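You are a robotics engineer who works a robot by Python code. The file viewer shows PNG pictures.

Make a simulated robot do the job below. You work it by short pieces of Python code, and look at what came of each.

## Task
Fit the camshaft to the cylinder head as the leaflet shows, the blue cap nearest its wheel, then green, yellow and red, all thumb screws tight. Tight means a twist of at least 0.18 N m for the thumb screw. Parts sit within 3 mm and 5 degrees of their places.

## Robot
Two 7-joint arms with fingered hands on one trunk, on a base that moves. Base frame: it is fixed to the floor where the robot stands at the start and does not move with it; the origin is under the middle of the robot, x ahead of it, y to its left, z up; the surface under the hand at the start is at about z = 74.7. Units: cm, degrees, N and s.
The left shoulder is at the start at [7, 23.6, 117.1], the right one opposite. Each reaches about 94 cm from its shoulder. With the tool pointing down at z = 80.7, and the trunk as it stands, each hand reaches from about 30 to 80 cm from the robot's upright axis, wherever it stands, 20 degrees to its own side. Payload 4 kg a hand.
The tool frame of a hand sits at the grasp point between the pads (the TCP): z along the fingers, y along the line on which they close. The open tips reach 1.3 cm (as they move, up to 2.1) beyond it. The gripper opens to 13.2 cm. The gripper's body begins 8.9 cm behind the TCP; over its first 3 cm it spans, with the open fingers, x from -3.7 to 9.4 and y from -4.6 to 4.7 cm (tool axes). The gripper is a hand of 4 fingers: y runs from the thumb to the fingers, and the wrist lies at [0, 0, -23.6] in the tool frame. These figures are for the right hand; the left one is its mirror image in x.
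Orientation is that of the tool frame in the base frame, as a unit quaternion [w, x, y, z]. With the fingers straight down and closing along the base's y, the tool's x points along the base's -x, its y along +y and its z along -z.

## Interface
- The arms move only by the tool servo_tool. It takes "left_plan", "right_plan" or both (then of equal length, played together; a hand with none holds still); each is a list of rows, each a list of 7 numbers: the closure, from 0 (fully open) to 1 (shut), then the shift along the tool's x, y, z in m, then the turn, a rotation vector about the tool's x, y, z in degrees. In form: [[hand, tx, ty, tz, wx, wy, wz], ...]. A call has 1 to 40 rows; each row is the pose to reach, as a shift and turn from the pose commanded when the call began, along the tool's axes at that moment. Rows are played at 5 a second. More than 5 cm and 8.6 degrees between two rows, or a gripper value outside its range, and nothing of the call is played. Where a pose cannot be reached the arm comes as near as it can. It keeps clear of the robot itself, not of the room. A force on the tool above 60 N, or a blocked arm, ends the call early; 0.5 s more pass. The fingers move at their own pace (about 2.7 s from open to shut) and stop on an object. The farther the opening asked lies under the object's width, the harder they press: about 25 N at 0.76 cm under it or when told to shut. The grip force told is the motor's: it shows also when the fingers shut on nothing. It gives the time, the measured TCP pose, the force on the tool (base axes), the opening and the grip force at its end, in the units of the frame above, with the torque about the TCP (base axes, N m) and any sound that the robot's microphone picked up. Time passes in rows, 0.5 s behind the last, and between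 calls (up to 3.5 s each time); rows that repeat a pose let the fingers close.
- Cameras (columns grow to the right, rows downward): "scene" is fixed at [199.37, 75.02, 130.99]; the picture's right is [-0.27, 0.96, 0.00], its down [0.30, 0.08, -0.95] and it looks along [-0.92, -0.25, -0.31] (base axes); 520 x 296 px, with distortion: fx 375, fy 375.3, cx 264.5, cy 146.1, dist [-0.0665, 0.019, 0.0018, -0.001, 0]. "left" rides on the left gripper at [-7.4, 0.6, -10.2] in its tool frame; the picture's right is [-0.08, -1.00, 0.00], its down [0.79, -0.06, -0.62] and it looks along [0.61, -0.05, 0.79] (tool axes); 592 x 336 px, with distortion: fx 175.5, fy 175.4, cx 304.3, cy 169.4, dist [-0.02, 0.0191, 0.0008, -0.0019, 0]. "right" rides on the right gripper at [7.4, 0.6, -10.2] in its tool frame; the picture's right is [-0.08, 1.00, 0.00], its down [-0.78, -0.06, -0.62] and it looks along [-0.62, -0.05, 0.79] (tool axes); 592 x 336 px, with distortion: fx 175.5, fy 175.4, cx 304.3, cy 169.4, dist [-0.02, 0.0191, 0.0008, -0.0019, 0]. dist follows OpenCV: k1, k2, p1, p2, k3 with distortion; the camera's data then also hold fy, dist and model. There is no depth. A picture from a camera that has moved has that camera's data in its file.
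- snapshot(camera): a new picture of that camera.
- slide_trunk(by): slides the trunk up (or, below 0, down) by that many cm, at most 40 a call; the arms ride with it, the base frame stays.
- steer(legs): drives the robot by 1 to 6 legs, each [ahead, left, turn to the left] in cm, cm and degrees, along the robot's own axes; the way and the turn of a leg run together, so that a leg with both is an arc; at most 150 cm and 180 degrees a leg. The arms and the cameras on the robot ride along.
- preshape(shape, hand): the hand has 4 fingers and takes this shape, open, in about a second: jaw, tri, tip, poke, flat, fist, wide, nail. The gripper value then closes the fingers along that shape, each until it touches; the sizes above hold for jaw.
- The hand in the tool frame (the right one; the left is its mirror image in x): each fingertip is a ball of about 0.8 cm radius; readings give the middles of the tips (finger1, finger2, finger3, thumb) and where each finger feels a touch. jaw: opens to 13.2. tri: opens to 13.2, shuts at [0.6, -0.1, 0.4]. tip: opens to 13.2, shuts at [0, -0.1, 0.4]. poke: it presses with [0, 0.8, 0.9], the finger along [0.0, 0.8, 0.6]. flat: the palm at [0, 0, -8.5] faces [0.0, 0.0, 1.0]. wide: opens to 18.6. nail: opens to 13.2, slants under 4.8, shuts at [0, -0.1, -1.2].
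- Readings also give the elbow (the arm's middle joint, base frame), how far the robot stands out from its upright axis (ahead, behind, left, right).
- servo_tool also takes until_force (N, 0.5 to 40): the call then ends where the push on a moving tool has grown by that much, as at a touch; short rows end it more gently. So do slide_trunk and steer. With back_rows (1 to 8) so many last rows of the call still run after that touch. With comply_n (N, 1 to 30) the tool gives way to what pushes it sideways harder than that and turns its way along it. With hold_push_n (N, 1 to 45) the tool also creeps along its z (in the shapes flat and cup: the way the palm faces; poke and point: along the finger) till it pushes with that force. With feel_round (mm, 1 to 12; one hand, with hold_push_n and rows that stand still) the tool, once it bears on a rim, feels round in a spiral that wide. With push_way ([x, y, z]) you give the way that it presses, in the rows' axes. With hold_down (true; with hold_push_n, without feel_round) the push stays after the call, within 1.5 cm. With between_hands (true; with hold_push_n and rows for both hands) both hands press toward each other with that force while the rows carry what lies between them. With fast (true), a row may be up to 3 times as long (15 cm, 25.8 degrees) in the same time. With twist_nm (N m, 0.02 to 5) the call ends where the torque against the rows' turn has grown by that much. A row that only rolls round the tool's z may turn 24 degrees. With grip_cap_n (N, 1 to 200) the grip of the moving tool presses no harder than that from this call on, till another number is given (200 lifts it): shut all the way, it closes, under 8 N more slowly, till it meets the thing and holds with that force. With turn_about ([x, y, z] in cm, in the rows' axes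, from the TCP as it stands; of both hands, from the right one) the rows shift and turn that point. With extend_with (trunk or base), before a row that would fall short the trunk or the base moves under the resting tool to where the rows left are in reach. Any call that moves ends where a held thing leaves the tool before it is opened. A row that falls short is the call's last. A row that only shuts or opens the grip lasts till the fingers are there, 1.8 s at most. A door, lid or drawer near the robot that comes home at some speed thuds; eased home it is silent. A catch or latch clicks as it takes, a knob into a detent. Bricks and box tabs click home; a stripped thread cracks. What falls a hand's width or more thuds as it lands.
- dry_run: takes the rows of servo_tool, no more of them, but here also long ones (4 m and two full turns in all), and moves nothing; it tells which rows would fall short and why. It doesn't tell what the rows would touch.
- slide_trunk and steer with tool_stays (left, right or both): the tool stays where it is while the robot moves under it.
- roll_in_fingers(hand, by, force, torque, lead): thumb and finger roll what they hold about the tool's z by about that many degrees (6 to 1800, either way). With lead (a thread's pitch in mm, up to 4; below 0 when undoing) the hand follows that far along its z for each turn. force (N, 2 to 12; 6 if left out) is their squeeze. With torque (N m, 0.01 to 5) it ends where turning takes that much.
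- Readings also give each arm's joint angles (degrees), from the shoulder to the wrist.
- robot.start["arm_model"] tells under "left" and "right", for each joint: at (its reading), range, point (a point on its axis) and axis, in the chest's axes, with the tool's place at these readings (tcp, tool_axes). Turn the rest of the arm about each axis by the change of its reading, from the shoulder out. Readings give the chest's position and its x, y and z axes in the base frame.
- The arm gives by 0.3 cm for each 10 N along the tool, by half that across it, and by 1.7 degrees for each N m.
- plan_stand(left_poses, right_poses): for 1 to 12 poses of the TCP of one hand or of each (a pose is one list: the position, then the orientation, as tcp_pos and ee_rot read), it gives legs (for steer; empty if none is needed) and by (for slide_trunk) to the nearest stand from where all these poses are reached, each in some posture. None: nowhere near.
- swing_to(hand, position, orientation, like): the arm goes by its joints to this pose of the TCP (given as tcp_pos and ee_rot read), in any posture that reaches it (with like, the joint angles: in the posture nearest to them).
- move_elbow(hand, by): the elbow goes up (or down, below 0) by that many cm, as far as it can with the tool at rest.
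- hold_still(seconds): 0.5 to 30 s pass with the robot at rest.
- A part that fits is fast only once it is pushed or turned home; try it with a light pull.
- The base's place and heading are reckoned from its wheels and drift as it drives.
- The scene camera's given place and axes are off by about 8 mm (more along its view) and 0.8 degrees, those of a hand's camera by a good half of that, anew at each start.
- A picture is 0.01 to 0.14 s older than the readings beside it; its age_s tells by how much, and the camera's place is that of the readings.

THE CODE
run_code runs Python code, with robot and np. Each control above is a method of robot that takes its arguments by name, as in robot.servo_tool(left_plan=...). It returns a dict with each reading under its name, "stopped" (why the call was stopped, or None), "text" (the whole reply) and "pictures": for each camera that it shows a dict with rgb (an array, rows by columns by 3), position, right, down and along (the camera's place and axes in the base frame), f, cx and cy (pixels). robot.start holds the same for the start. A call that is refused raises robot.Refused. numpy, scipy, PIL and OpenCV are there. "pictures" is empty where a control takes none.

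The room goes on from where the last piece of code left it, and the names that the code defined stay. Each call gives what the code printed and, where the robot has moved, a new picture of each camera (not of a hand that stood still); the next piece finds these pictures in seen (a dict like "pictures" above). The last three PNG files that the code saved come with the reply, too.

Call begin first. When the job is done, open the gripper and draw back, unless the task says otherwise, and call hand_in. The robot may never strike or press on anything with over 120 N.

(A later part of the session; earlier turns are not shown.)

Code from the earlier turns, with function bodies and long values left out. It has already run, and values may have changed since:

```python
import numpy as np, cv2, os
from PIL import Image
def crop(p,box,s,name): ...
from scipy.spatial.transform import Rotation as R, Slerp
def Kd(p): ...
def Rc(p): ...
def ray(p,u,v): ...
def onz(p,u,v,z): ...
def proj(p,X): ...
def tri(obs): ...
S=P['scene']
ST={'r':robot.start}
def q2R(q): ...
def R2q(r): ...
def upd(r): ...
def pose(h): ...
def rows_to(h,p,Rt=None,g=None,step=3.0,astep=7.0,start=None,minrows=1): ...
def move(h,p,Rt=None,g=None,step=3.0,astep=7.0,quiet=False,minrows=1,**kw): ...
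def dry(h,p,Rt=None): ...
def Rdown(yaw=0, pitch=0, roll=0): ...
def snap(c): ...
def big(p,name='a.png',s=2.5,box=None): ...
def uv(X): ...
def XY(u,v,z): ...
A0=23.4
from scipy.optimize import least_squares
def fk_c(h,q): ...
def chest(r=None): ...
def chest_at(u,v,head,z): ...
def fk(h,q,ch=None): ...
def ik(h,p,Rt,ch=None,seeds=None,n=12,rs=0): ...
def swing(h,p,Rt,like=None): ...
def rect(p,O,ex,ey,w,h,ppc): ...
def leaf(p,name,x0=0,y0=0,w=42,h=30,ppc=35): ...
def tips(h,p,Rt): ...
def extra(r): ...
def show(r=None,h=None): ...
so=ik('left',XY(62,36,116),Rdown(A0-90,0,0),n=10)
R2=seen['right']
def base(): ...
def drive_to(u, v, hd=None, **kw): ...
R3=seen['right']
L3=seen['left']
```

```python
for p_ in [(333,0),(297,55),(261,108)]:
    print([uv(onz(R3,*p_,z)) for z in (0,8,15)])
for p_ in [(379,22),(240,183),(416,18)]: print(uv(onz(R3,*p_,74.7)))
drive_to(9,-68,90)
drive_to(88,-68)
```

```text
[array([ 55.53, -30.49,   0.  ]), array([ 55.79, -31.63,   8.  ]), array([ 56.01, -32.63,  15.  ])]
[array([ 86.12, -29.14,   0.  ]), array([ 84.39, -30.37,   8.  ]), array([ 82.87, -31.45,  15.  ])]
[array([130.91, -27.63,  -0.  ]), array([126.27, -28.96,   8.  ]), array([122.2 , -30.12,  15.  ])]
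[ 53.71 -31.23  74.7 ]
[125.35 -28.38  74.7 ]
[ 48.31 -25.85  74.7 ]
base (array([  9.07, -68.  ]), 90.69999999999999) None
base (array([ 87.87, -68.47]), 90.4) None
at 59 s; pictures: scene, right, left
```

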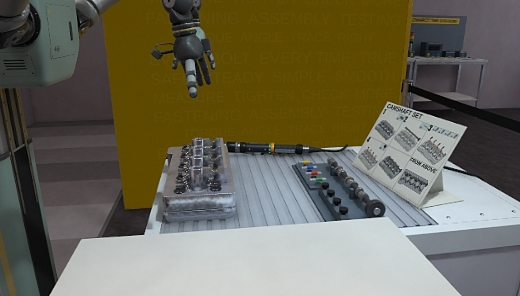

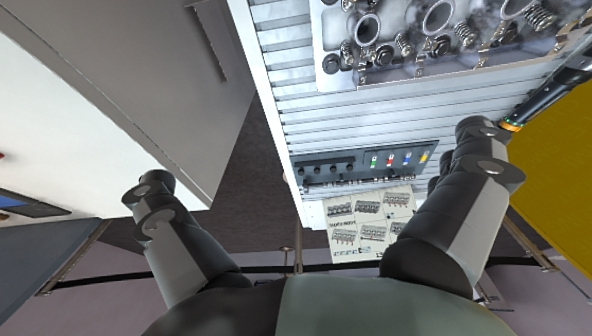

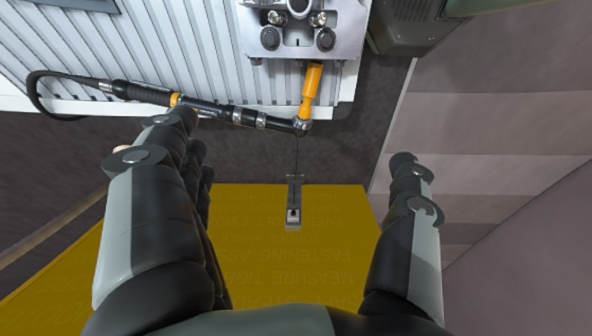

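```python
show()
L4=seen['left'];R4=seen['right']
for p_ in [(352,103),(357,80),(364,40)]: print(uv(onz(L4,*p_,74.7)))
Rt=Rdown(A0+20,-20)
for o in ik('left',XY(52,-38,108),Rt,n=8): print(o)
dry('left',XY(52,-38,108),Rt)
```

```text
t 58.7 stopped None
  left uv [ 60.61 -16.03 116.06] [0.001, -0.194, 0.981, 0.0] F [-0.83 -0.4  -0.4 ] M [0.   0.   0.04] w 13.14 g 0.0 J [135.4, 40.3, -128.5, 105.8, -74.8, 29.7, 146.5]
  right uv [112.69 -10.9  114.14] [-0.051, 0.827, -0.555, -0.072] F [-0.16  0.39  0.1 ] M [-0.01 -0.02  0.01] w 18.4 g 0.0 J [130.6, 41.0, -125.3, 106.4, -70.2, 17.0, 62.8]
[ 52.95 -30.14  74.7 ]
[ 58.99 -30.13  74.7 ]
[ 67.58 -29.7   74.7 ]
(np.float64(0.8974939646982705), array([ 38.49, 117.92, -43.51, 143.1 , -53.55,  21.83, 151.15]), array([ 32.46, -67.87, 145.71]))
left hand would fall short: row 7, 8, 9 (row 7: joint 3, 5 at its end (1 is at the shoulder); short by 0.4 cm and 1.0 degrees; another posture of the arm reaches the last pose; with extend_with the robot looks for a place from which the rows are in reach)
left fingertips at the last pose, as now bent (base frame): [[59.6, -7.2, 108.3], [58.0, -8.7, 107.5], [56.4, -10.2, 106.7], [68.3, -19.6, 107.5]]
at 59 s; pictures: scene
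```

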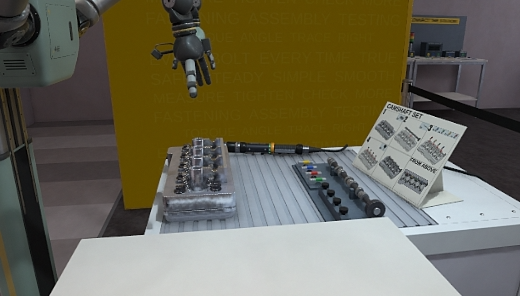

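```python
def test(h,ch,p,Rt,n=6):
    so=ik(h,p,Rt,ch,n=n)
    return so
for z in (108,118):
  ch=chest_at(76,-62.3,A0+150,z)
  for nm,p_ in [('yellow',XY(72,25,78)),('sad1',XY(72,-12,90)),('sad4',XY(103,-12,90))]:
    for yaw in (90,-90):
        so=test('right',ch,p_,Rdown(A0+yaw),5)
        print(z,nm,yaw,[(round(o[0]),o[1].round().tolist()) for o in so[:2]])
```

```text
108 yellow 90 [(12, [-54.0, 129.0, -9.0, 55.0, -33.0, 53.0, 74.0]), (2, [42.0, 39.0, 37.0, 59.0, -5.0, -113.0, -77.0])]
108 yellow -90 [(17, [111.0, 41.0, 130.0, 46.0, 56.0, 48.0, -36.0]), (12, [-54.0, 130.0, -12.0, 56.0, -27.0, 54.0, -102.0])]
108 sad1 90 [(3, [20.0, 130.0, -14.0, 141.0, -65.0, 30.0, 106.0])]
108 sad1 -90 [(3, [20.0, 130.0, -15.0, 141.0, -65.0, 30.0, -74.0]), (2, [143.0, -20.0, 109.0, 142.0, 50.0, 31.0, -65.0])]
108 sad4 90 [(13, [140.0, 26.0, 63.0, 131.0, 58.0, 30.0, 63.0]), (0, [-53.0, 147.0, -120.0, 130.0, 75.0, 27.0, 65.0])]
108 sad4 -90 [(13, [139.0, 27.0, 63.0, 131.0, 58.0, 30.0, -117.0])]
118 yellow 90 [(14, [37.0, 37.0, 33.0, 50.0, 21.0, -101.0, -98.0]), (13, [88.0, 55.0, -134.0, 26.0, -64.0, 39.0, 41.0])]
118 yellow -90 [(10, [90.0, 56.0, -137.0, 29.0, -62.0, 40.0, -137.0]), (8, [93.0, 45.0, 139.0, 35.0, 56.0, 42.0, -32.0])]
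118 sad1 90 [(2, [8.0, 122.0, -22.0, 142.0, -58.0, 10.0, 107.0])]
118 sad1 -90 [(2, [8.0, 122.0, -22.0, 142.0, -58.0, 10.0, -74.0]), (2, [131.0, -10.0, 120.0, 142.0, 46.0, 11.0, -65.0])]
118 sad4 90 [(12, [133.0, 38.0, 77.0, 132.0, 56.0, 13.0, 62.0]), (3, [-34.0, 144.0, -103.0, 132.0, 43.0, 15.0, 60.0])]
118 sad4 -90 [(12, [132.0, 38.0, 77.0, 132.0, 56.0, 13.0, -118.0]), (3, [-35.0, 144.0, -103.0, 132.0, 44.0, 15.0, -120.0])]
at 59 s; pictures: none, as the robot has not moved
```

```python
upd(robot.slide_trunk(by=-10))
def view(h):
    r=robot.snapshot(camera=h);p=dict(r['pictures'][h])
    rr=r if h+'_tcp_pos' in r else ST['r']
    p['tcp']=np.array(rr[h+'_tcp_pos'],float);p['q']=list(rr[h+'_ee_rot']);p['hand']=h
    return p
print(robot.snapshot(camera='right').keys())
V=[]
move('right',XY(96,-14,100),Rdown(A0+90,10));V.append(view('right'))
move('right',XY(90,-16,96),Rdown(A0+90,0));V.append(view('right'))
move('right',XY(88,-14,95),Rdown(A0+135,5));V.append(view('right'))
move('right',XY(88,-12,95),Rdown(A0+180,5));V.append(view('right'))
def sheet(ps,name,cols=2,s=1.3):
    ims=[cv2.resize(p['rgb'] if isinstance(p,dict) else p,None,fx=s,fy=s,interpolation=cv2.INTER_CUBIC) for p in ps]
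    while len(ims)%cols: ims.append(np.zeros_like(ims[0]))
    Image.fromarray(np.vstack([np.hstack(ims[i:i+cols]) for i in range(0,len(ims),cols)])).save(name)
sheet(V,'a.png')
```

```text
dict_keys(['stopped', 'text', 'taken', 'pictures'])
t 62.8 stopped None
  right uv [ 95.92 -13.87  99.91] [0.047, 0.832, -0.548, 0.07] F [-0.16  0.39  0.2 ] M [-0.02  0.04  0.02] w 18.4 g 0.1 J [117.6, 14.4, -118.6, 86.6, -73.9, 36.4, 69.1]
  >> right joints allow a turn about the tool's z of: [110.0, -250.0]
t 63.9 stopped None
  right uv [ 90.12 -16.27  96.06] [0.001, 0.837, -0.547, 0.004] F [ 0.43  0.25 -0.1 ] M [ 0.    0.01 -0.01] w 18.4 g 0.1 J [114.2, 11.5, -114.4, 97.1, -68.0, 21.0, 84.7]
  >> right joints allow a turn about the tool's z of: [90.0, -270.0]
t 65.7 stopped None
  right uv [ 87.98 -13.66  95.01] [0.007, 0.982, -0.186, 0.043] F [-0.98 -0.01 -0.5 ] M [-0.03  0.06  0.  ] w 18.4 g 0.0 J [116.6, 0.3, -124.2, 84.5, -62.8, 32.1, 37.5]
  >> right joints allow a turn about the tool's z of: [140.0, -220.0]
t 67.5 stopped None
  right uv [ 88.22 -12.16  94.96] [-0.009, 0.978, 0.204, 0.043] F [-0.64  0.28 -0.6 ] M [ 0.04 -0.01  0.01] w 18.4 g 0.0 J [118.4, -2.1, -127.7, 84.0, -59.6, 31.1, -5.6]
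  >> right joints allow a turn about the tool's z of: [190.0, -180.0]
at 67 s; pictures: scene, right, left, a.png
```

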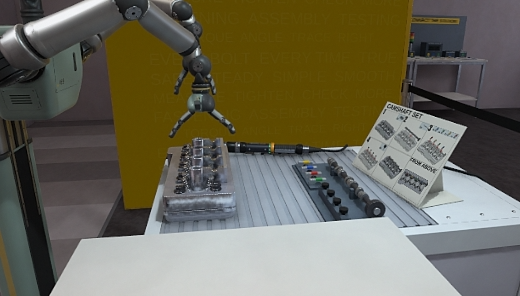

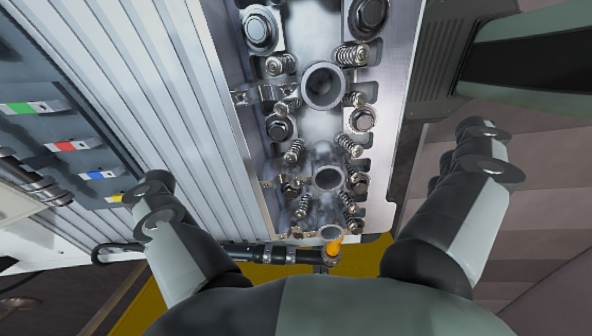

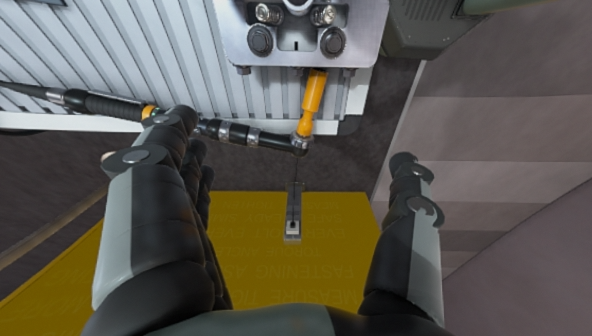

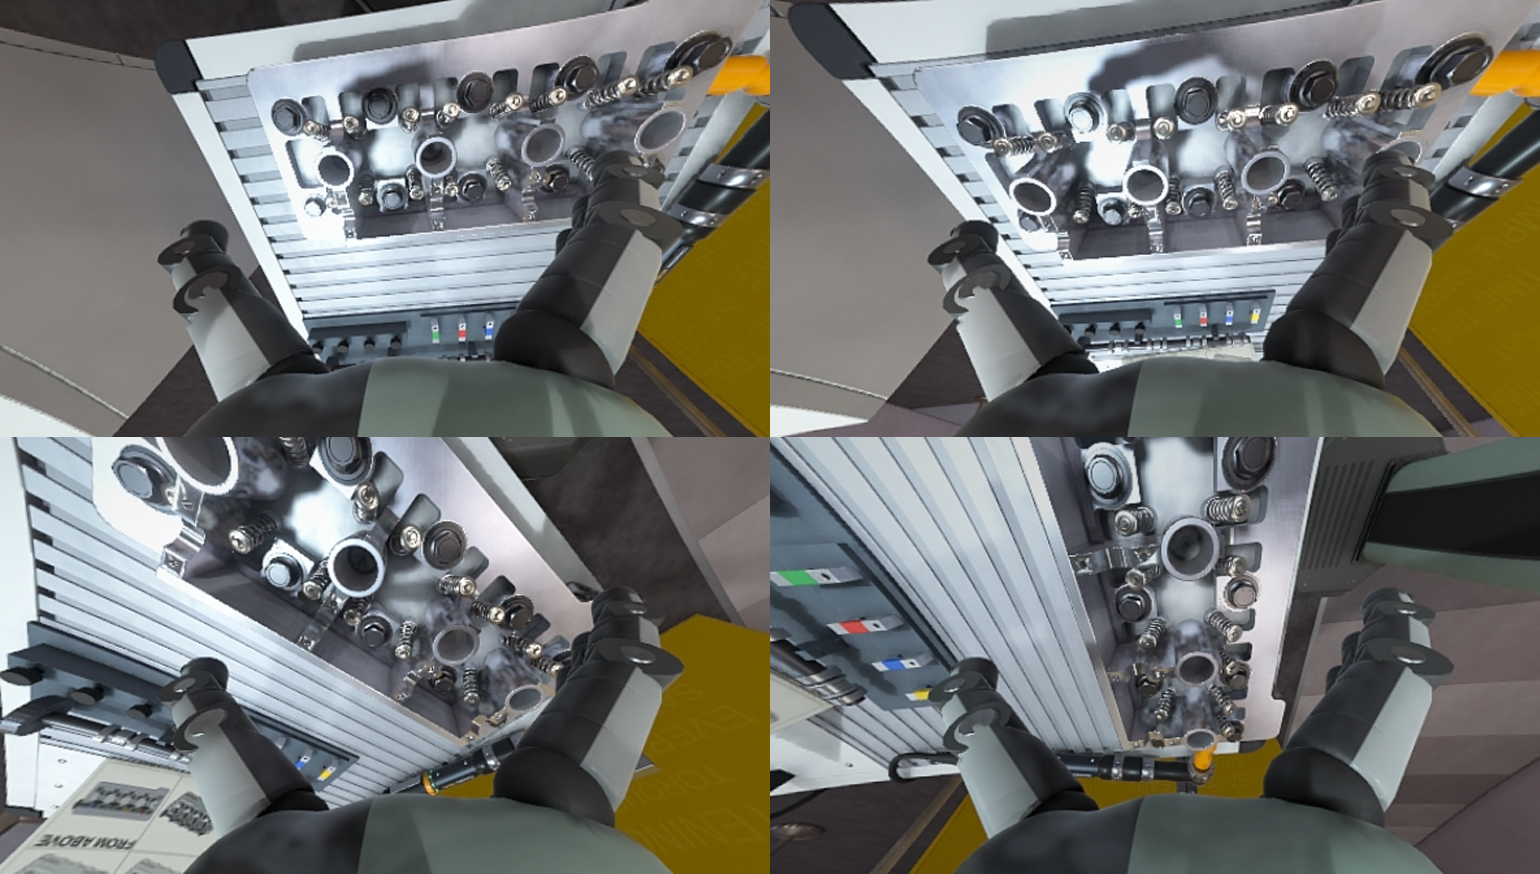

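```python
def mv(h,*a,**k):
    r=move(h,*a,quiet=True,**k)
    e=np.linalg.norm(pose(h)[0]-np.array(a[0]))
    if r['stopped'] or e>0.7: print('OFF',round(e,2));show(r,h)
    return r
mv('right',XY(99,-13,94),Rdown(A0+180,3));V.append(view('right'))
mv('right',XY(78,-13,94),Rdown(A0+180,3));V.append(view('right'))
mv('right',XY(84,-13,95),Rdown(A0+225,3));V.append(view('right'))
mv('right',XY(88,-15,95),Rdown(A0+270,0));V.append(view('right'))
mv('right',XY(97,-12,96),Rdown(A0+270,-15));V.append(view('right'))
mv('right',XY(92,-14,97),Rdown(A0+200,-5));V.append(view('right'))
show(h='right')
sheet(V[4:],'a.png')
```

```text
t 79.6 stopped None
  right uv [ 92.08 -14.24  96.99] [0.018, 0.928, 0.371, -0.042] F [-0.12 -0.28 -0.8 ] M [ 0.01 -0.    0.01] w 18.4 g 0.1 J [111.0, 18.3, -110.2, 94.7, -70.2, 21.1, -32.7]
  >> right joints allow a turn about the tool's z of: [210.0, -150.0]
at 80 s; pictures: scene, right, a.png
```

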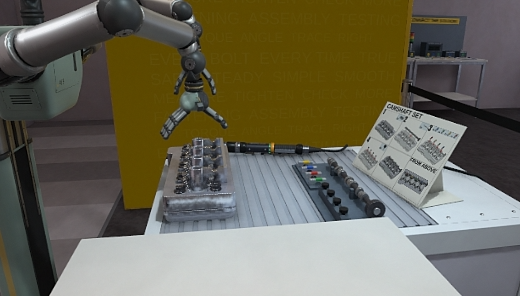

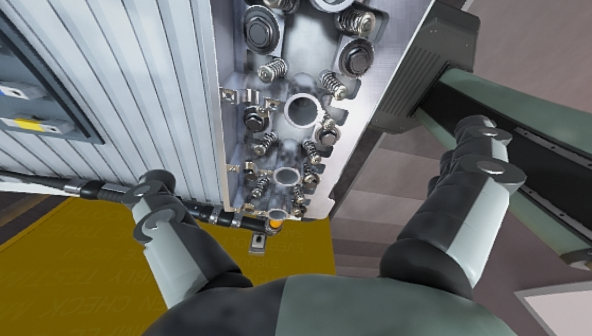

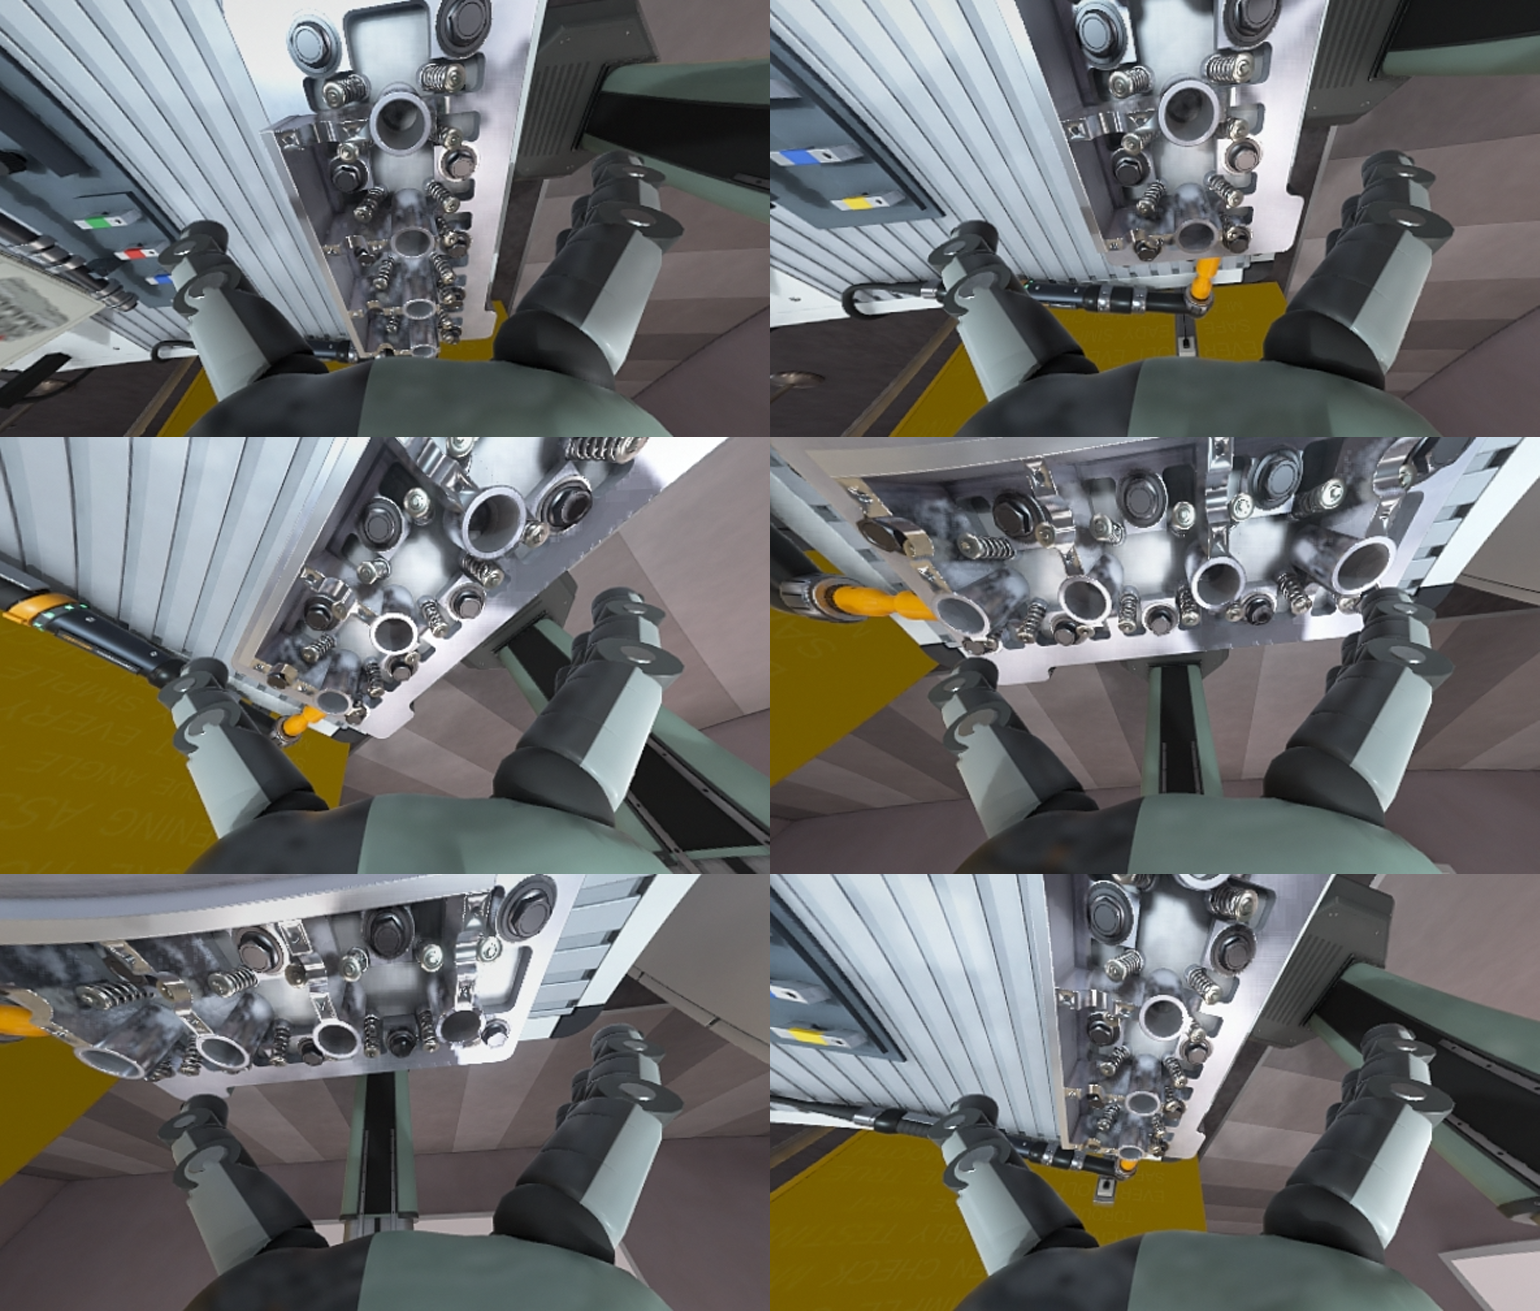

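```python
mv('right',XY(92,-12,104),Rdown(A0+100,15));V.append(view('right'))
mv('right',XY(88,-13,97),Rdown(A0+45,5));V.append(view('right'))
mv('right',XY(88,-13,94.5),Rdown(A0+0,3));V.append(view('right'))
mv('right',XY(98,-13,94.5),Rdown(A0+0,3));V.append(view('right'))
mv('right',XY(80,-12,94.5),Rdown(A0+20,3));V.append(view('right'))
mv('right',XY(80,-8,95),Rdown(A0+80,10));V.append(view('right'))
show(h='right')
sheet(V[10:],'a.png')
```

```text
t 94.0 stopped None
  right uv [80.11 -8.15 94.57] [0.053, 0.781, -0.618, 0.072] F [-0.05  0.13 -1.  ] M [ 0.    0.   -0.02] w 18.4 g 0.0 J [109.4, -18.6, -137.6, 48.3, -58.9, 57.8, 82.5]
  >> right joints allow a turn about the tool's z of: [100.0, -270.0]
at 94 s; pictures: scene, right, a.png
```

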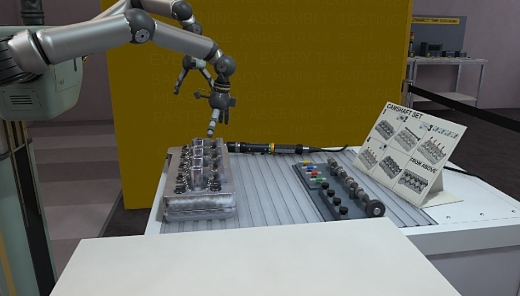

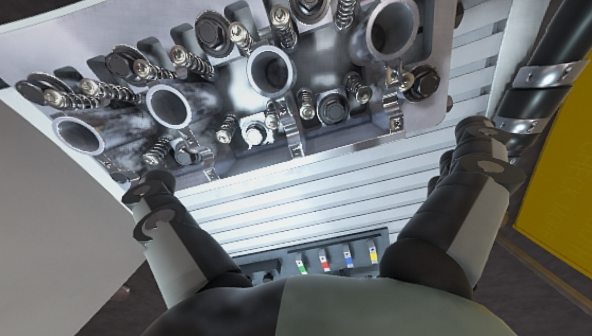

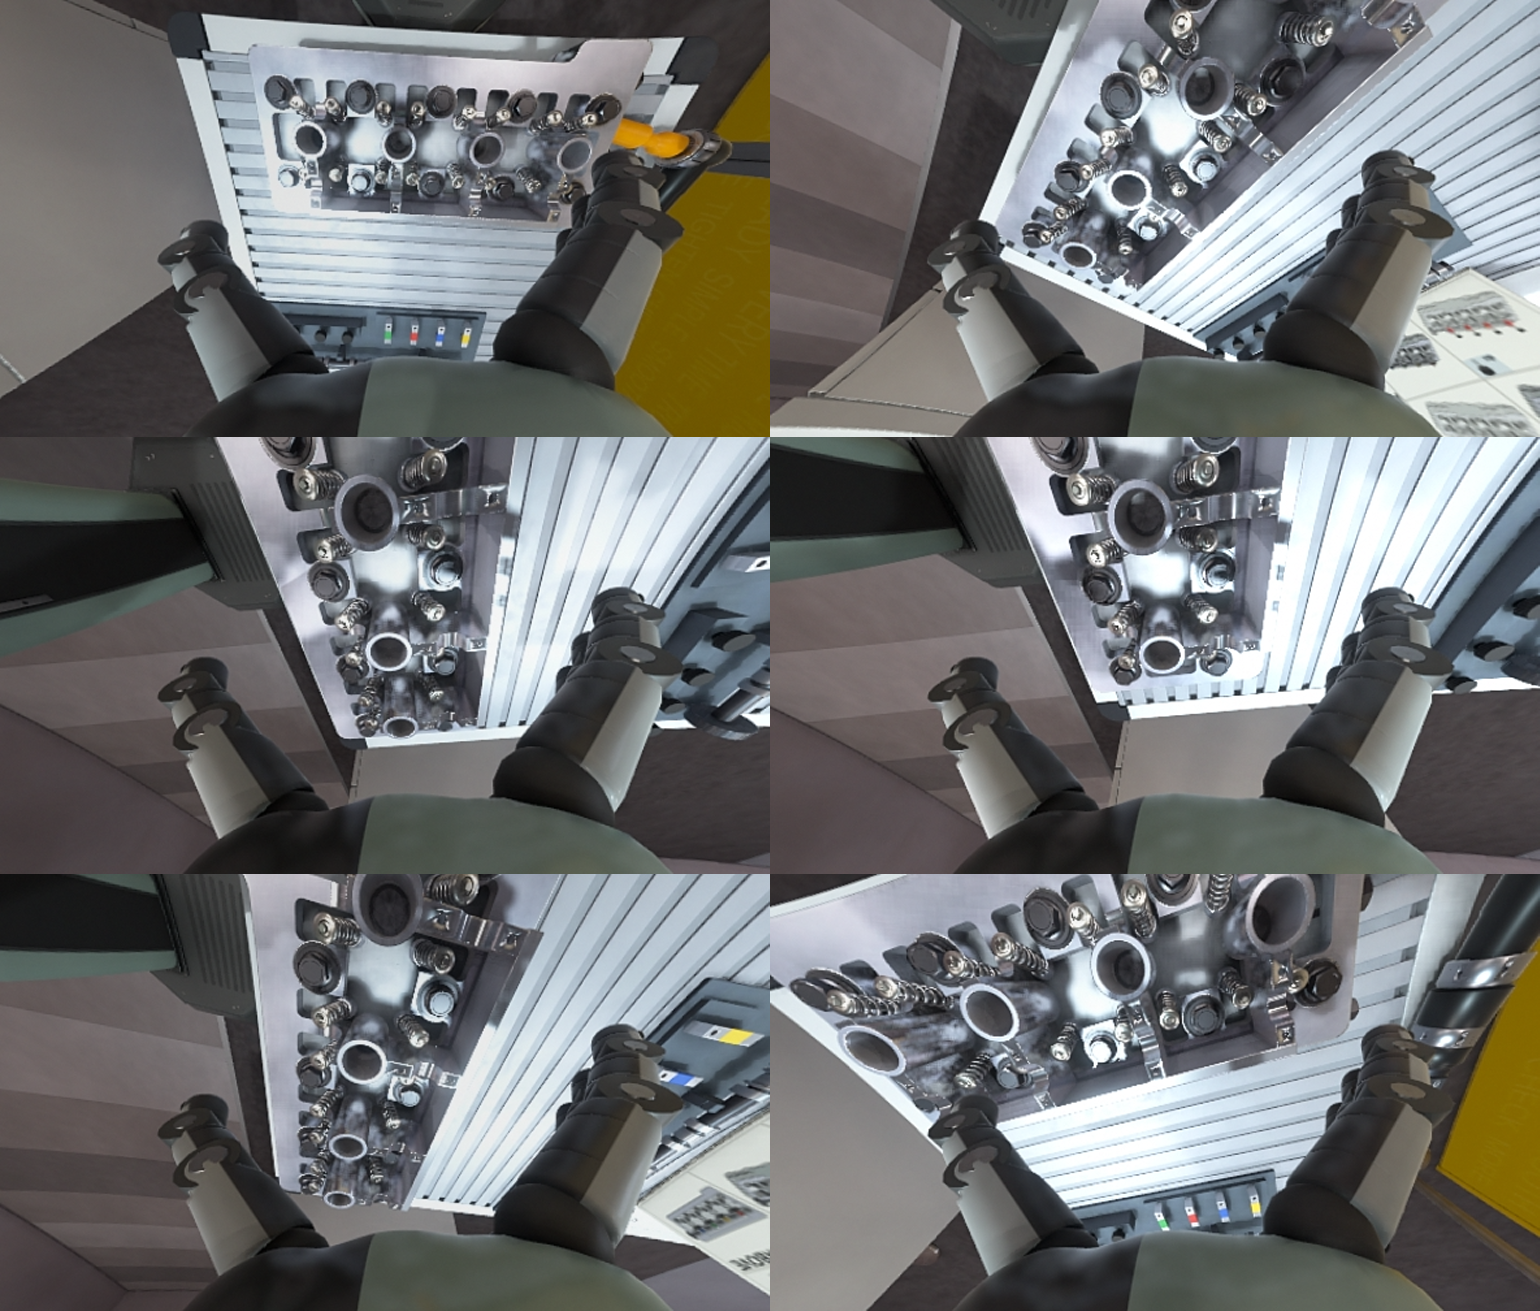

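```python
from scipy.ndimage import map_coordinates, gaussian_filter
from scipy.optimize import minimize
HE={'right':np.zeros(6),'left':np.zeros(6)}
def cor(p,he=None):
    he=HE[p['hand']] if he is None else he
    U,_,Vt=np.linalg.svd(Rc(p));R0=U@Vt
    Rn=R0@R.from_rotvec(np.radians(he[3:])).as_matrix()
    q=dict(p);q['position']=np.array(p['position'])+R0@he[:3];q['right'],q['down'],q['along']=Rn.T
    return q
def fproj(p,X):
    Xc=(np.asarray(X,float)-np.array(p['position']))@Rc(p);d=p['dist']
    x=Xc[...,0]/Xc[...,2];y=Xc[...,1]/Xc[...,2];r2=x*x+y*y
    k=1+d[0]*r2+d[1]*r2**2+d[4]*r2**3
    return np.stack([(x*k+2*d[2]*x*y+d[3]*(r2+2*x*x))*p['f']+p['cx'],(y*k+d[2]*(r2+2*y*y)+2*d[3]*x*y)*p['fy']+p['cy']],-1)
T0=[tri([(V[7],148,134.6),(V[15],392,28)])[0],tri([(V[1],381.5,132.3),(V[7],243.8,123)])[0],tri([(V[1],289.2,141.5),(V[7],343.8,111.5)])[0],tri([(V[1],201.5,151.5),(V[7],457.7,97.7)])[0]]
print([uv(t) for t in T0])
ang=np.linspace(0,2*np.pi,72,endpoint=False);circ=np.stack([np.cos(ang),np.sin(ang),0*ang],1)
def samp(img,pts): return map_coordinates(img,[pts[...,1],pts[...,0]],order=1,mode='nearest')
def ringscore(p,g,C,ri,ro,dr=0.07):
    s=0
    for r_ in (ri,ro):
        a=fproj(p,C+circ*(r_-dr));b=fproj(p,C+circ*(r_+dr))
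        s+=np.sqrt(np.abs(samp(g,a)-samp(g,b))+4).mean()
    return s
def gray(p): return gaussian_filter(p['rgb'].astype(float).mean(2),0.5)
def ringfit(p,C,ri=1.45,ro=1.85,rng=0.8,g=None):
    g=gray(p) if g is None else g
    best=(-1,None)
    for dx in np.arange(-rng,rng+.01,.1):
        for dy in np.arange(-rng,rng+.01,.1):
            s=ringscore(p,g,C+[dx,dy,0],ri,ro)
            if s>best[0]: best=(s,[dx,dy])
    so=minimize(lambda d:-ringscore(p,g,C+[d[0],d[1],0],ri,ro),best[1],method='Nelder-Mead',options={'xatol':2e-3,'fatol':1e-4,'initial_simplex':np.array(best[1])+np.array([[0,0],[.05,0],[0,.05]])})
    return C+[so.x[0],so.x[1],0],-so.fun
# radial profile
for k,t in ((3,2),(12,1),(5,1)):
    p=V[k];C=T0[t]
    best=None
    for ri in (1.3,1.4,1.5):
        for ro in (1.7,1.8,1.9):
            c,s=ringfit(p,C,ri,ro)
            if best is None or s>best[0]: best=(s,ri,ro,c)
    g=gray(p);c=best[3]
    so=minimize(lambda d:-ringscore(p,g,c+[d[0],d[1],0],d[2],d[3]),[0,0,best[1],best[2]],method='Nelder-Mead')
    print(k,best[:3],uv(c),so.x)
```

```text
[array([ 71.06, -15.23,  87.56]), array([ 82.02, -14.4 ,  88.42]), array([ 92.15, -13.97,  88.51]), array([102.52, -13.49,  88.64])]
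3 (np.float64(12.964403658568298), 1.4, 1.8) [ 92.18 -13.88  88.51] [-0.03 -0.02  1.44  1.81]
12 (np.float64(10.8779491483877), 1.4, 1.9) [ 82.06 -14.35  88.42] [ 0.04 -0.03  1.42  1.85]
5 (np.float64(13.4222451572089), 1.4, 1.8) [ 82.04 -14.41  88.42] [-0.02 -0.01  1.45  1.81]
at 94 s; pictures: none, as the robot has not moved
```

```python
RI,RO=1.44,1.82
T=np.array(T0);T[0]=T[1]-(T[3]-T[1])/2
# mask of hand in the right picture (wide) - rough polygons
def handmask(shape='wide'):
    m=np.zeros((336,592),np.uint8)
    cv2.fillPoly(m,[np.array([[118,185],[150,163],[182,170],[200,225],[255,272],[378,268],[425,180],[452,115],[495,110],[530,170],[490,270],[480,336],[140,336]])],1)
    return m
HM=handmask()
def vis(p,C,mask=HM):
    q=fproj(p,C+circ*(RO+.15))
    if ((C-p['position'])@np.array(p['along']))<3: return False
    if q[:,0].min()<2 or q[:,0].max()>589 or q[:,1].min()<2 or q[:,1].max()>333: return False
    return mask is None or not mask[q[:,1].astype(int),q[:,0].astype(int)].any()
def ringobs(views,T,rng,mask=HM):
    obs=[]
    for i,p in enumerate(views):
        pc=cor(p);g=gray(p)
        for t in range(4):
            if vis(pc,T[t],mask):
                c,s=ringfit(pc,T[t],RI,RO,rng,g);obs.append((i,t,fproj(pc,c),s))
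    return obs
for it,rng in enumerate((0.7,0.2)):
    obs=ringobs(V,T,rng)
    def res(x):
        ps=[cor(p,x[:6]) for p in V];TT=x[6:].reshape(4,3)
        return np.r_[np.concatenate([fproj(ps[i],TT[t])-o for i,t,o,s in obs]),x[:3]/0.5*0.3,x[3:6]/0.5*0.3]
    so=least_squares(res,np.r_[HE['right'],T.ravel()],loss='soft_l1',f_scale=0.5)
    HE['right']=so.x[:6];T=so.x[6:].reshape(4,3)
    e=so.fun[:-6].reshape(-1,2)
    print(len(obs),'rms',np.sqrt((e**2).sum(1).mean()),'med',np.median(np.linalg.norm(e,axis=1)),HE['right'])
    print(np.array([uv(t) for t in T]))
for (i,t,o,s),ee in zip(obs,e): print(i,t,round(s,1),ee,end=' | ')
print(np.sqrt(np.diag(np.linalg.inv(so.jac.T@so.jac)))*0.5)
```

```text
46 rms 2.0844181600344642 med 1.5658113650854326 [-0.22  0.45 -0.56  0.37  0.51  0.22]
[[ 72.03 -14.97  89.29]
 [ 82.01 -14.44  89.14]
 [ 92.1  -14.09  89.16]
 [102.25 -13.61  89.19]]
46 rms 1.61360294378283 med 1.1936940372850122 [-0.24  0.72 -1.05  0.32  0.56  0.02]
[[ 72.13 -14.88  89.96]
 [ 82.01 -14.45  89.62]
 [ 92.16 -13.99  89.69]
 [102.28 -13.54  89.75]]
0 1 10.5 [-0.81 -0.86] | 0 2 13.3 [ 0.88 -0.91] | 0 3 13.3 [-0.65  0.26] | 1 1 11.7 [ 1.14 -1.2 ] | 1 2 14.0 [-1.03 -0.29] | 1 3 14.5 [ 0.76 -1.08] | 2 1 9.8 [2.09 0.04] | 2 2 14.8 [ 0.98 -1.58] | 3 0 9.3 [0.81 0.36] | 3 1 10.7 [0.24 0.15] | 3 2 13.1 [1.87 0.55] | 4 1 9.8 [-1.91 -0.4 ] | 4 2 9.4 [-2.91 -0.02] | 4 3 12.6 [0.17 2.92] | 5 0 9.1 [-0.53  0.18] | 5 1 13.7 [1.47 1.28] | 6 0 9.7 [ 0.01 -1.53] | 6 1 14.2 [-0.86 -1.23] | 6 2 13.7 [-0.83  0.27] | 7 0 11.2 [-0.44 -0.9 ] | 7 1 13.4 [-1.09 -0.01] | 7 2 13.9 [ 1.92 -1.06] | 8 0 10.0 [1.19 0.18] | 8 1 12.0 [-0.04 -0.94] | 8 2 13.2 [ 2.93 -0.43] | 8 3 11.2 [ 0.88 -0.65] | 9 0 8.8 [0.56 0.73] | 9 1 10.6 [-0.9   0.51] | 9 2 13.6 [-0.96  2.55] | 10 1 10.9 [ 0.54 -1.33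] | 10 2 11.9 [-1.15 -0.48] | 10 3 12.9 [-0.26 -0.2 ] | 11 1 11.7 [-0.96  0.12] | 11 2 13.6 [0.4  2.64] | 11 3 13.1 [-0.06  0.69] | 12 1 11.0 [0.69 0.19] | 12 2 13.8 [-0.15  0.2 ] | 12 3 11.4 [0.04 0.03] | 13 2 12.6 [ 3.82 -0.39] | 13 3 14.3 [-1.24 -0.16] | 14 1 13.9 [-0.23  1.67] | 14 2 12.2 [-0.63  0.08] | 14 3 10.3 [-0.5   0.35] | 15 1 13.2 [-2.14  1.25] | 15 2 14.8 [-0.44  0.11] | 15 3 12.8 [0.19 0.34] | [0.08 0.14 0.14 0.22 0.19 0.15 0.14 0.13 0.18 0.03 0.03 0.17 0.03 0.03 0.16 0.06 0.05 0.16]
at 94 s; pictures: none, as the robot has not moved
```

```python
def ringfit(p,C,ri=RI,ro=RO,rng=0.8,g=None,dzs=(-.8,0,.8)):
    g=gray(p) if g is None else g
    o=np.array(p['position']);best=(-1,None)
    def cen(d):
        c=C+[d[0],d[1],0];return o+(c-o)*(1+d[2]/(C[2]-o[2]))
    xs=np.arange(-rng,rng+.01,.08)
    D=np.array([[a,b,c] for a in xs for b in xs for c in dzs])
    Cs=C+np.c_[D[:,:2],0*D[:,0]];Cs=o+(Cs-o)*(1+D[:,2:3]/(C[2]-o[2]))
    s=0
    for r_ in (ri,ro):
        a=fproj(p,Cs[:,None]+circ*(r_-.07));b=fproj(p,Cs[:,None]+circ*(r_+.07))
        s=s+np.sqrt(np.abs(samp(g,a)-samp(g,b))+4).mean(1)
    d0=D[np.argmax(s)]
    so=minimize(lambda d:-ringscore(p,g,cen(d),ri,ro),d0,method='Nelder-Mead',options={'xatol':2e-3,'fatol':1e-4,'initial_simplex':d0+np.array([[0,0,0],[.05,0,0],[0,.05,0],[0,0,.3]])})
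    return cen(so.x),-so.fun
HE['right']=np.zeros(6);T=np.array(T0);T[0]=T[1]-(T[3]-T[1])/2;T[:,2]=88.5
tiles=[];obs=[]
for i,p in enumerate(V):
    pc=cor(p);g=gray(p)
    for t in range(4):
        if vis(pc,T[t]):
            c,s=ringfit(pc,T[t],g=g);o=fproj(pc,c);obs.append((i,t,o,s,c))
            x0,y0=int(o[0])-36,int(o[1])-36
            im=cv2.resize(cv2.copyMakeBorder(p['rgb'],50,50,50,50,0)[y0+50:y0+122,x0+50:x0+122],None,fx=2.4,fy=2.4,interpolation=cv2.INTER_CUBIC)
            for r_ in (RI,RO):
                for q in fproj(pc,c+circ[::3]*r_): cv2.circle(im,(int(round((q[0]-x0+.5)*2.4-.5)),int(round((q[1]-y0+.5)*2.4-.5))),1,(255,0,0),-1)
            cv2.putText(im,f'{i},{t}',(2,14),0,.5,(255,255,0),1);tiles.append(im)
            print(i,t,round(s,1),uv(c),end=' | ')
    print()
sheet(tiles,'a.png',8,1)
```

```text
0 1 12.9 [ 83.17 -15.    90.74] | 0 2 17.4 [ 92.41 -14.55  90.61] | 0 3 13.5 [102.29 -13.53  88.15] | 
1 1 15.0 [ 82.69 -15.13  90.2 ] | 1 2 18.2 [ 92.   -14.77  90.26] | 1 3 18.8 [101.29 -14.42  90.38] | 
2 1 11.9 [ 83.01 -14.86  90.17] | 2 2 20.7 [ 92.26 -14.47  90.31] | 
3 0 10.0 [ 73.78 -14.62  90.16] | 3 1 12.5 [ 83.02 -14.31  90.13] | 3 2 17.2 [ 92.29 -13.95  90.21] | 
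4 1 11.3 [ 84.29 -14.45  90.21] | 4 2 11.2 [ 93.33 -14.12  90.1 ] | 4 3 17.1 [102.58 -13.79  90.15] | 
5 0 10.6 [ 72.93 -14.82  90.11] | 5 1 18.3 [ 82.19 -14.47  90.1 ] | 
6 0 10.8 [ 73.14 -14.56  90.27] | 6 1 14.4 [ 82.07 -14.59  88.85] | 6 2 13.7 [ 92.14 -14.15  88.5 ] | 
7 0 13.1 [ 73.43 -14.33  90.22] | 7 1 17.3 [ 82.67 -13.92  90.19] | 7 2 17.0 [ 91.93 -13.65  89.88] | 
8 0 10.4 [ 71.47 -15.02  88.79] | 8 1 15.5 [ 83.45 -13.52  90.26] | 8 2 13.3 [ 92.27 -13.83  89.23] | 8 3 13.8 [101.99 -12.97  90.04] | 
9 0 9.6 [ 74.26 -14.63  90.38] | 9 1 12.9 [ 83.62 -14.28  90.41] | 9 2 16.5 [ 92.8  -13.94  90.34] | 
10 1 13.3 [ 82.93 -14.66  90.9 ] | 10 2 14.0 [ 92.24 -14.32  91.23] | 10 3 14.8 [101.56 -13.87  91.06] | 
11 1 14.0 [ 81.96 -14.77  90.2 ] | 11 2 16.3 [ 91.22 -14.43  90.4 ] | 11 3 14.5 [100.53 -14.06  90.4 ] | 
12 1 11.3 [ 82.06 -14.38  88.72] | 12 2 18.4 [ 91.09 -14.    90.31] | 12 3 13.3 [100.3  -13.62  90.34] | 
13 2 17.6 [ 92.07 -13.83  90.17] | 13 3 18.9 [101.35 -13.47  90.13] | 
14 1 18.3 [ 81.15 -14.44  90.18] | 14 2 15.2 [ 90.31 -14.09  90.26] | 14 3 11.6 [ 99.79 -13.74  90.13] | 
15 1 18.4 [ 81.55 -14.59  90.1 ] | 15 2 14.7 [ 92.08 -14.06  88.52] | 15 3 12.8 [101.38 -13.76  89.32] |
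at 94 s; pictures: a.png
```

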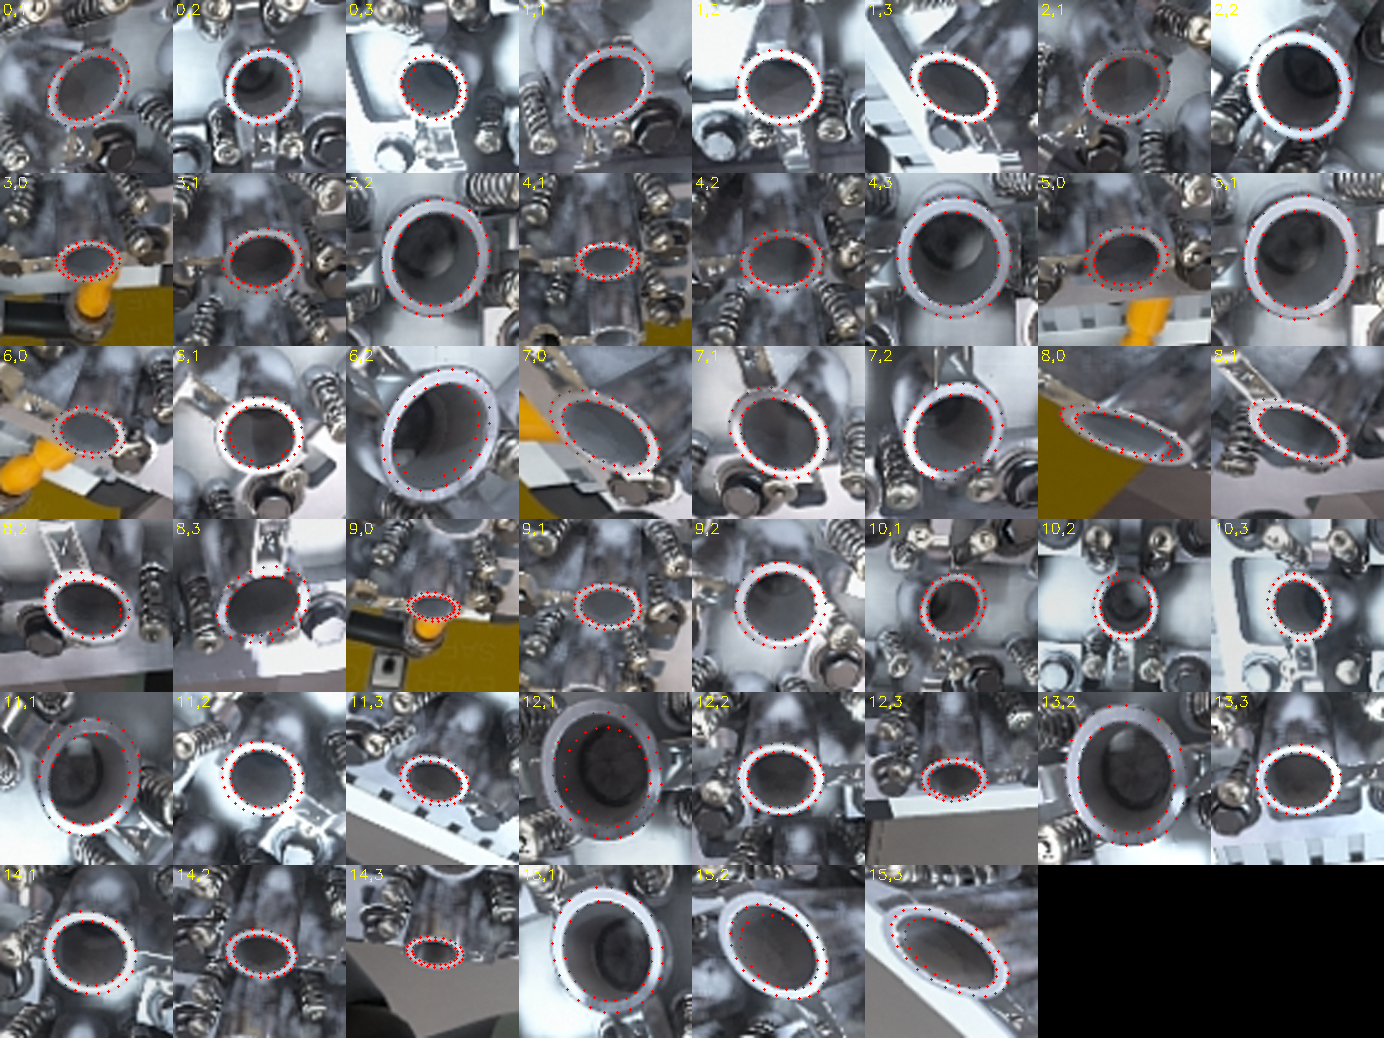

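```python
RI,RO=1.60,2.02
def ringobs(views,T,rng,mask=HM,dzs=(-.4,0,.4)):
    obs=[]
    for i,p in enumerate(views):
        pc=cor(p);g=gray(p)
        for t in range(4):
            if vis(pc,T[t],mask):
                c,s=ringfit(pc,T[t],RI,RO,rng,g,dzs);obs.append((i,t,fproj(pc,c),s,c))
    return obs
for it,rng in enumerate((0.7,0.3)):
    obs=ringobs(V,T,rng)
    def res(x):
        ps=[cor(p,x[:6]) for p in V];TT=x[6:].reshape(4,3)
        return np.r_[np.concatenate([fproj(ps[i],TT[t])-o for i,t,o,s,c in obs]),x[:3]/0.3*0.4,x[3:6]/0.3*0.4]
    so=least_squares(res,np.r_[HE['right'],T.ravel()],loss='soft_l1',f_scale=0.5)
    HE['right']=so.x[:6];T=so.x[6:].reshape(4,3)
    e=so.fun[:-6].reshape(-1,2)
    print(len(obs),'rms',np.sqrt((e**2).sum(1).mean()),'med',np.median(np.linalg.norm(e,axis=1)),HE['right'])
    print(np.array([uv(t) for t in T]))
for (i,t,o,s,c),ee in zip(obs,e): print(i,t,round(s,1),ee,round(c[2],2),end=' | ')
print(np.sqrt(np.diag(np.linalg.inv(so.jac.T@so.jac)))*0.4)
```

```text
46 rms 0.8998290822992373 med 0.6855043126218738 [-0.17  0.4  -0.62  0.05  0.51 -0.25]
[[ 71.96 -14.97  89.57]
 [ 81.94 -14.57  89.36]
 [ 92.14 -14.08  89.4 ]
 [102.32 -13.59  89.42]]
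46 rms 0.8927203222418524 med 0.6690958628442297 [-0.16  0.41 -0.64  0.03  0.49 -0.25]
[[ 71.99 -14.97  89.63]
 [ 81.95 -14.57  89.4 ]
 [ 92.14 -14.07  89.43]
 [102.33 -13.59  89.46]]
0 1 12.5 [-0.63  0.18] 89.37 | 0 2 16.8 [-0.18 -0.11] 89.12 | 0 3 15.1 [-0.01 -0.46] 89.09 | 1 1 14.4 [ 0.72 -1.06] 89.23 | 1 2 17.5 [ 0.61 -0.97] 89.21 | 1 3 18.0 [ 0.82 -1.04] 89.26 | 2 1 11.4 [1.3 0.6] 89.23 | 2 2 19.9 [1.83 0.31] 89.32 | 3 0 9.6 [0.46 0.4 ] 89.17 | 3 1 12.1 [0.67 0.01] 89.16 | 3 2 16.7 [ 0.54 -0.68] 89.25 | 4 1 10.8 [-0.46  0.09] 89.38 | 4 2 10.8 [-0.88 -0.  ] 89.25 | 4 3 16.6 [-1.59 -0.12] 89.32 | 5 0 10.2 [-0.08 -0.2 ] 89.24 | 5 1 17.8 [0.6  0.24] 89.24 | 6 0 10.4 [-0.04 -1.59] 89.24 | 6 1 17.8 [-0.21 -1.59] 89.33 | 6 2 17.3 [-0.61 -1.8 ] 89.26 | 7 0 12.6 [-0.96  0.08] 89.1 | 7 1 16.6 [-0.54  0.4 ] 89.26 | 7 2 16.3 [-0.61  0.52] 89.31 | 8 0 11.3 [ 0.46 -0.05] 89.35 | 8 1 14.9 [ 0.41 -0.66] 89.36 | 8 2 16.1 [ 0.   -0.68] 89.38 | 8 3 13.3 [-0.37 -0.39] 89.17 | 9 0 9.2 [-0.14  0.15] 89.26 | 9 1 12.3 [0.04 0.1 ] 89.33 | 9 2 16.0 [-0.09  0.36] 89.26 | 10 1 12.8 [ 0.81 -0.6 ] 88.92 | 10 2 13.4 [ 0.5  -0.47] 89.19 | 10 3 14.2 [ 0.37 -0.84] 88.96 | 11 1 13.7 [0.14 0.57] 89.29 | 11 2 15.7 [-0.17  0.68] 89.22 | 11 3 13.9 [-0.05  0.53] 89.15 | 12 1 14.8 [0.97 0.88] 89.42 | 12 2 17.7 [0.56 0.01] 89.37 | 12 3 12.8 [ 0.25 -0.15] 89.4 | 13 2 17.2 [-0.19  0.27] 89.28 | 13 3 18.1 [-0.18  0.2 ] 89.21 | 14 1 17.6 [-0.63 -0.24] 89.23 | 14 2 14.5 [-0.42  0.17] 89.29 | 14 3 11.1 [-0.24  0.28] 89.08 | 15 1 17.5 [-0.09  0.7 ] 89.26 | 15 2 19.5 [-0.33  0.55] 89.22 | 15 3 15.9 [-0.35  0.32] 89.2 | [0.04 0.08 0.09 0.13 0.11 0.1  0.1  0.08 0.12 0.02 0.02 0.11 0.02 0.02 0.11 0.03 0.03 0.11]
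at 94 s; pictures: none, as the robot has not moved
```

```python
n0=len(V)
cands=[(XY(97,-13,100),Rdown(A0+180,30)),(XY(92,-8,102),Rdown(A0+180,5,30)),(XY(90,-18,102),Rdown(A0+180,5,-28)),(XY(84,-12,98),Rdown(A0+180,-28)),(XY(92,-6,99),Rdown(A0+100,-30)),(XY(92,-16,100),Rdown(A0+90,30))]
mv('right',XY(92,-13,102),Rdown(A0+150,5))
for p_,Rt in cands:
    d=robot.dry_run(right_plan=rows_to('right',p_,Rt))
    print(d['text'].split('\n')[0][:150], tips('right',p_,Rt)[:,2].min())
    if 'every row' in d['text']:
        mv('right',p_,Rt);upd(robot.hold_still(seconds=0.5));V.append(view('right'))
show(h='right')
sheet(V[n0:],'a.png',3,.85)
```

```text
every row is in reach 99.8059292143521
every row is in reach 97.76886843038088
every row is in reach 98.595413339636
every row is in reach 97.92320085647803
every row is in reach 98.83494845223858
every row is in reach 99.8059292143521
t 113.9 stopped None
  right uv [ 92.01 -15.91  99.78] [0.143, 0.806, -0.532, 0.215] F [-0.28  0.12  0.  ] M [ 0.01 -0.01  0.02] w 18.4 g 0.1 J [116.6, -7.1, -140.6, 63.5, -73.2, 73.6, 55.0]
at 114 s; pictures: scene, right, a.png
```

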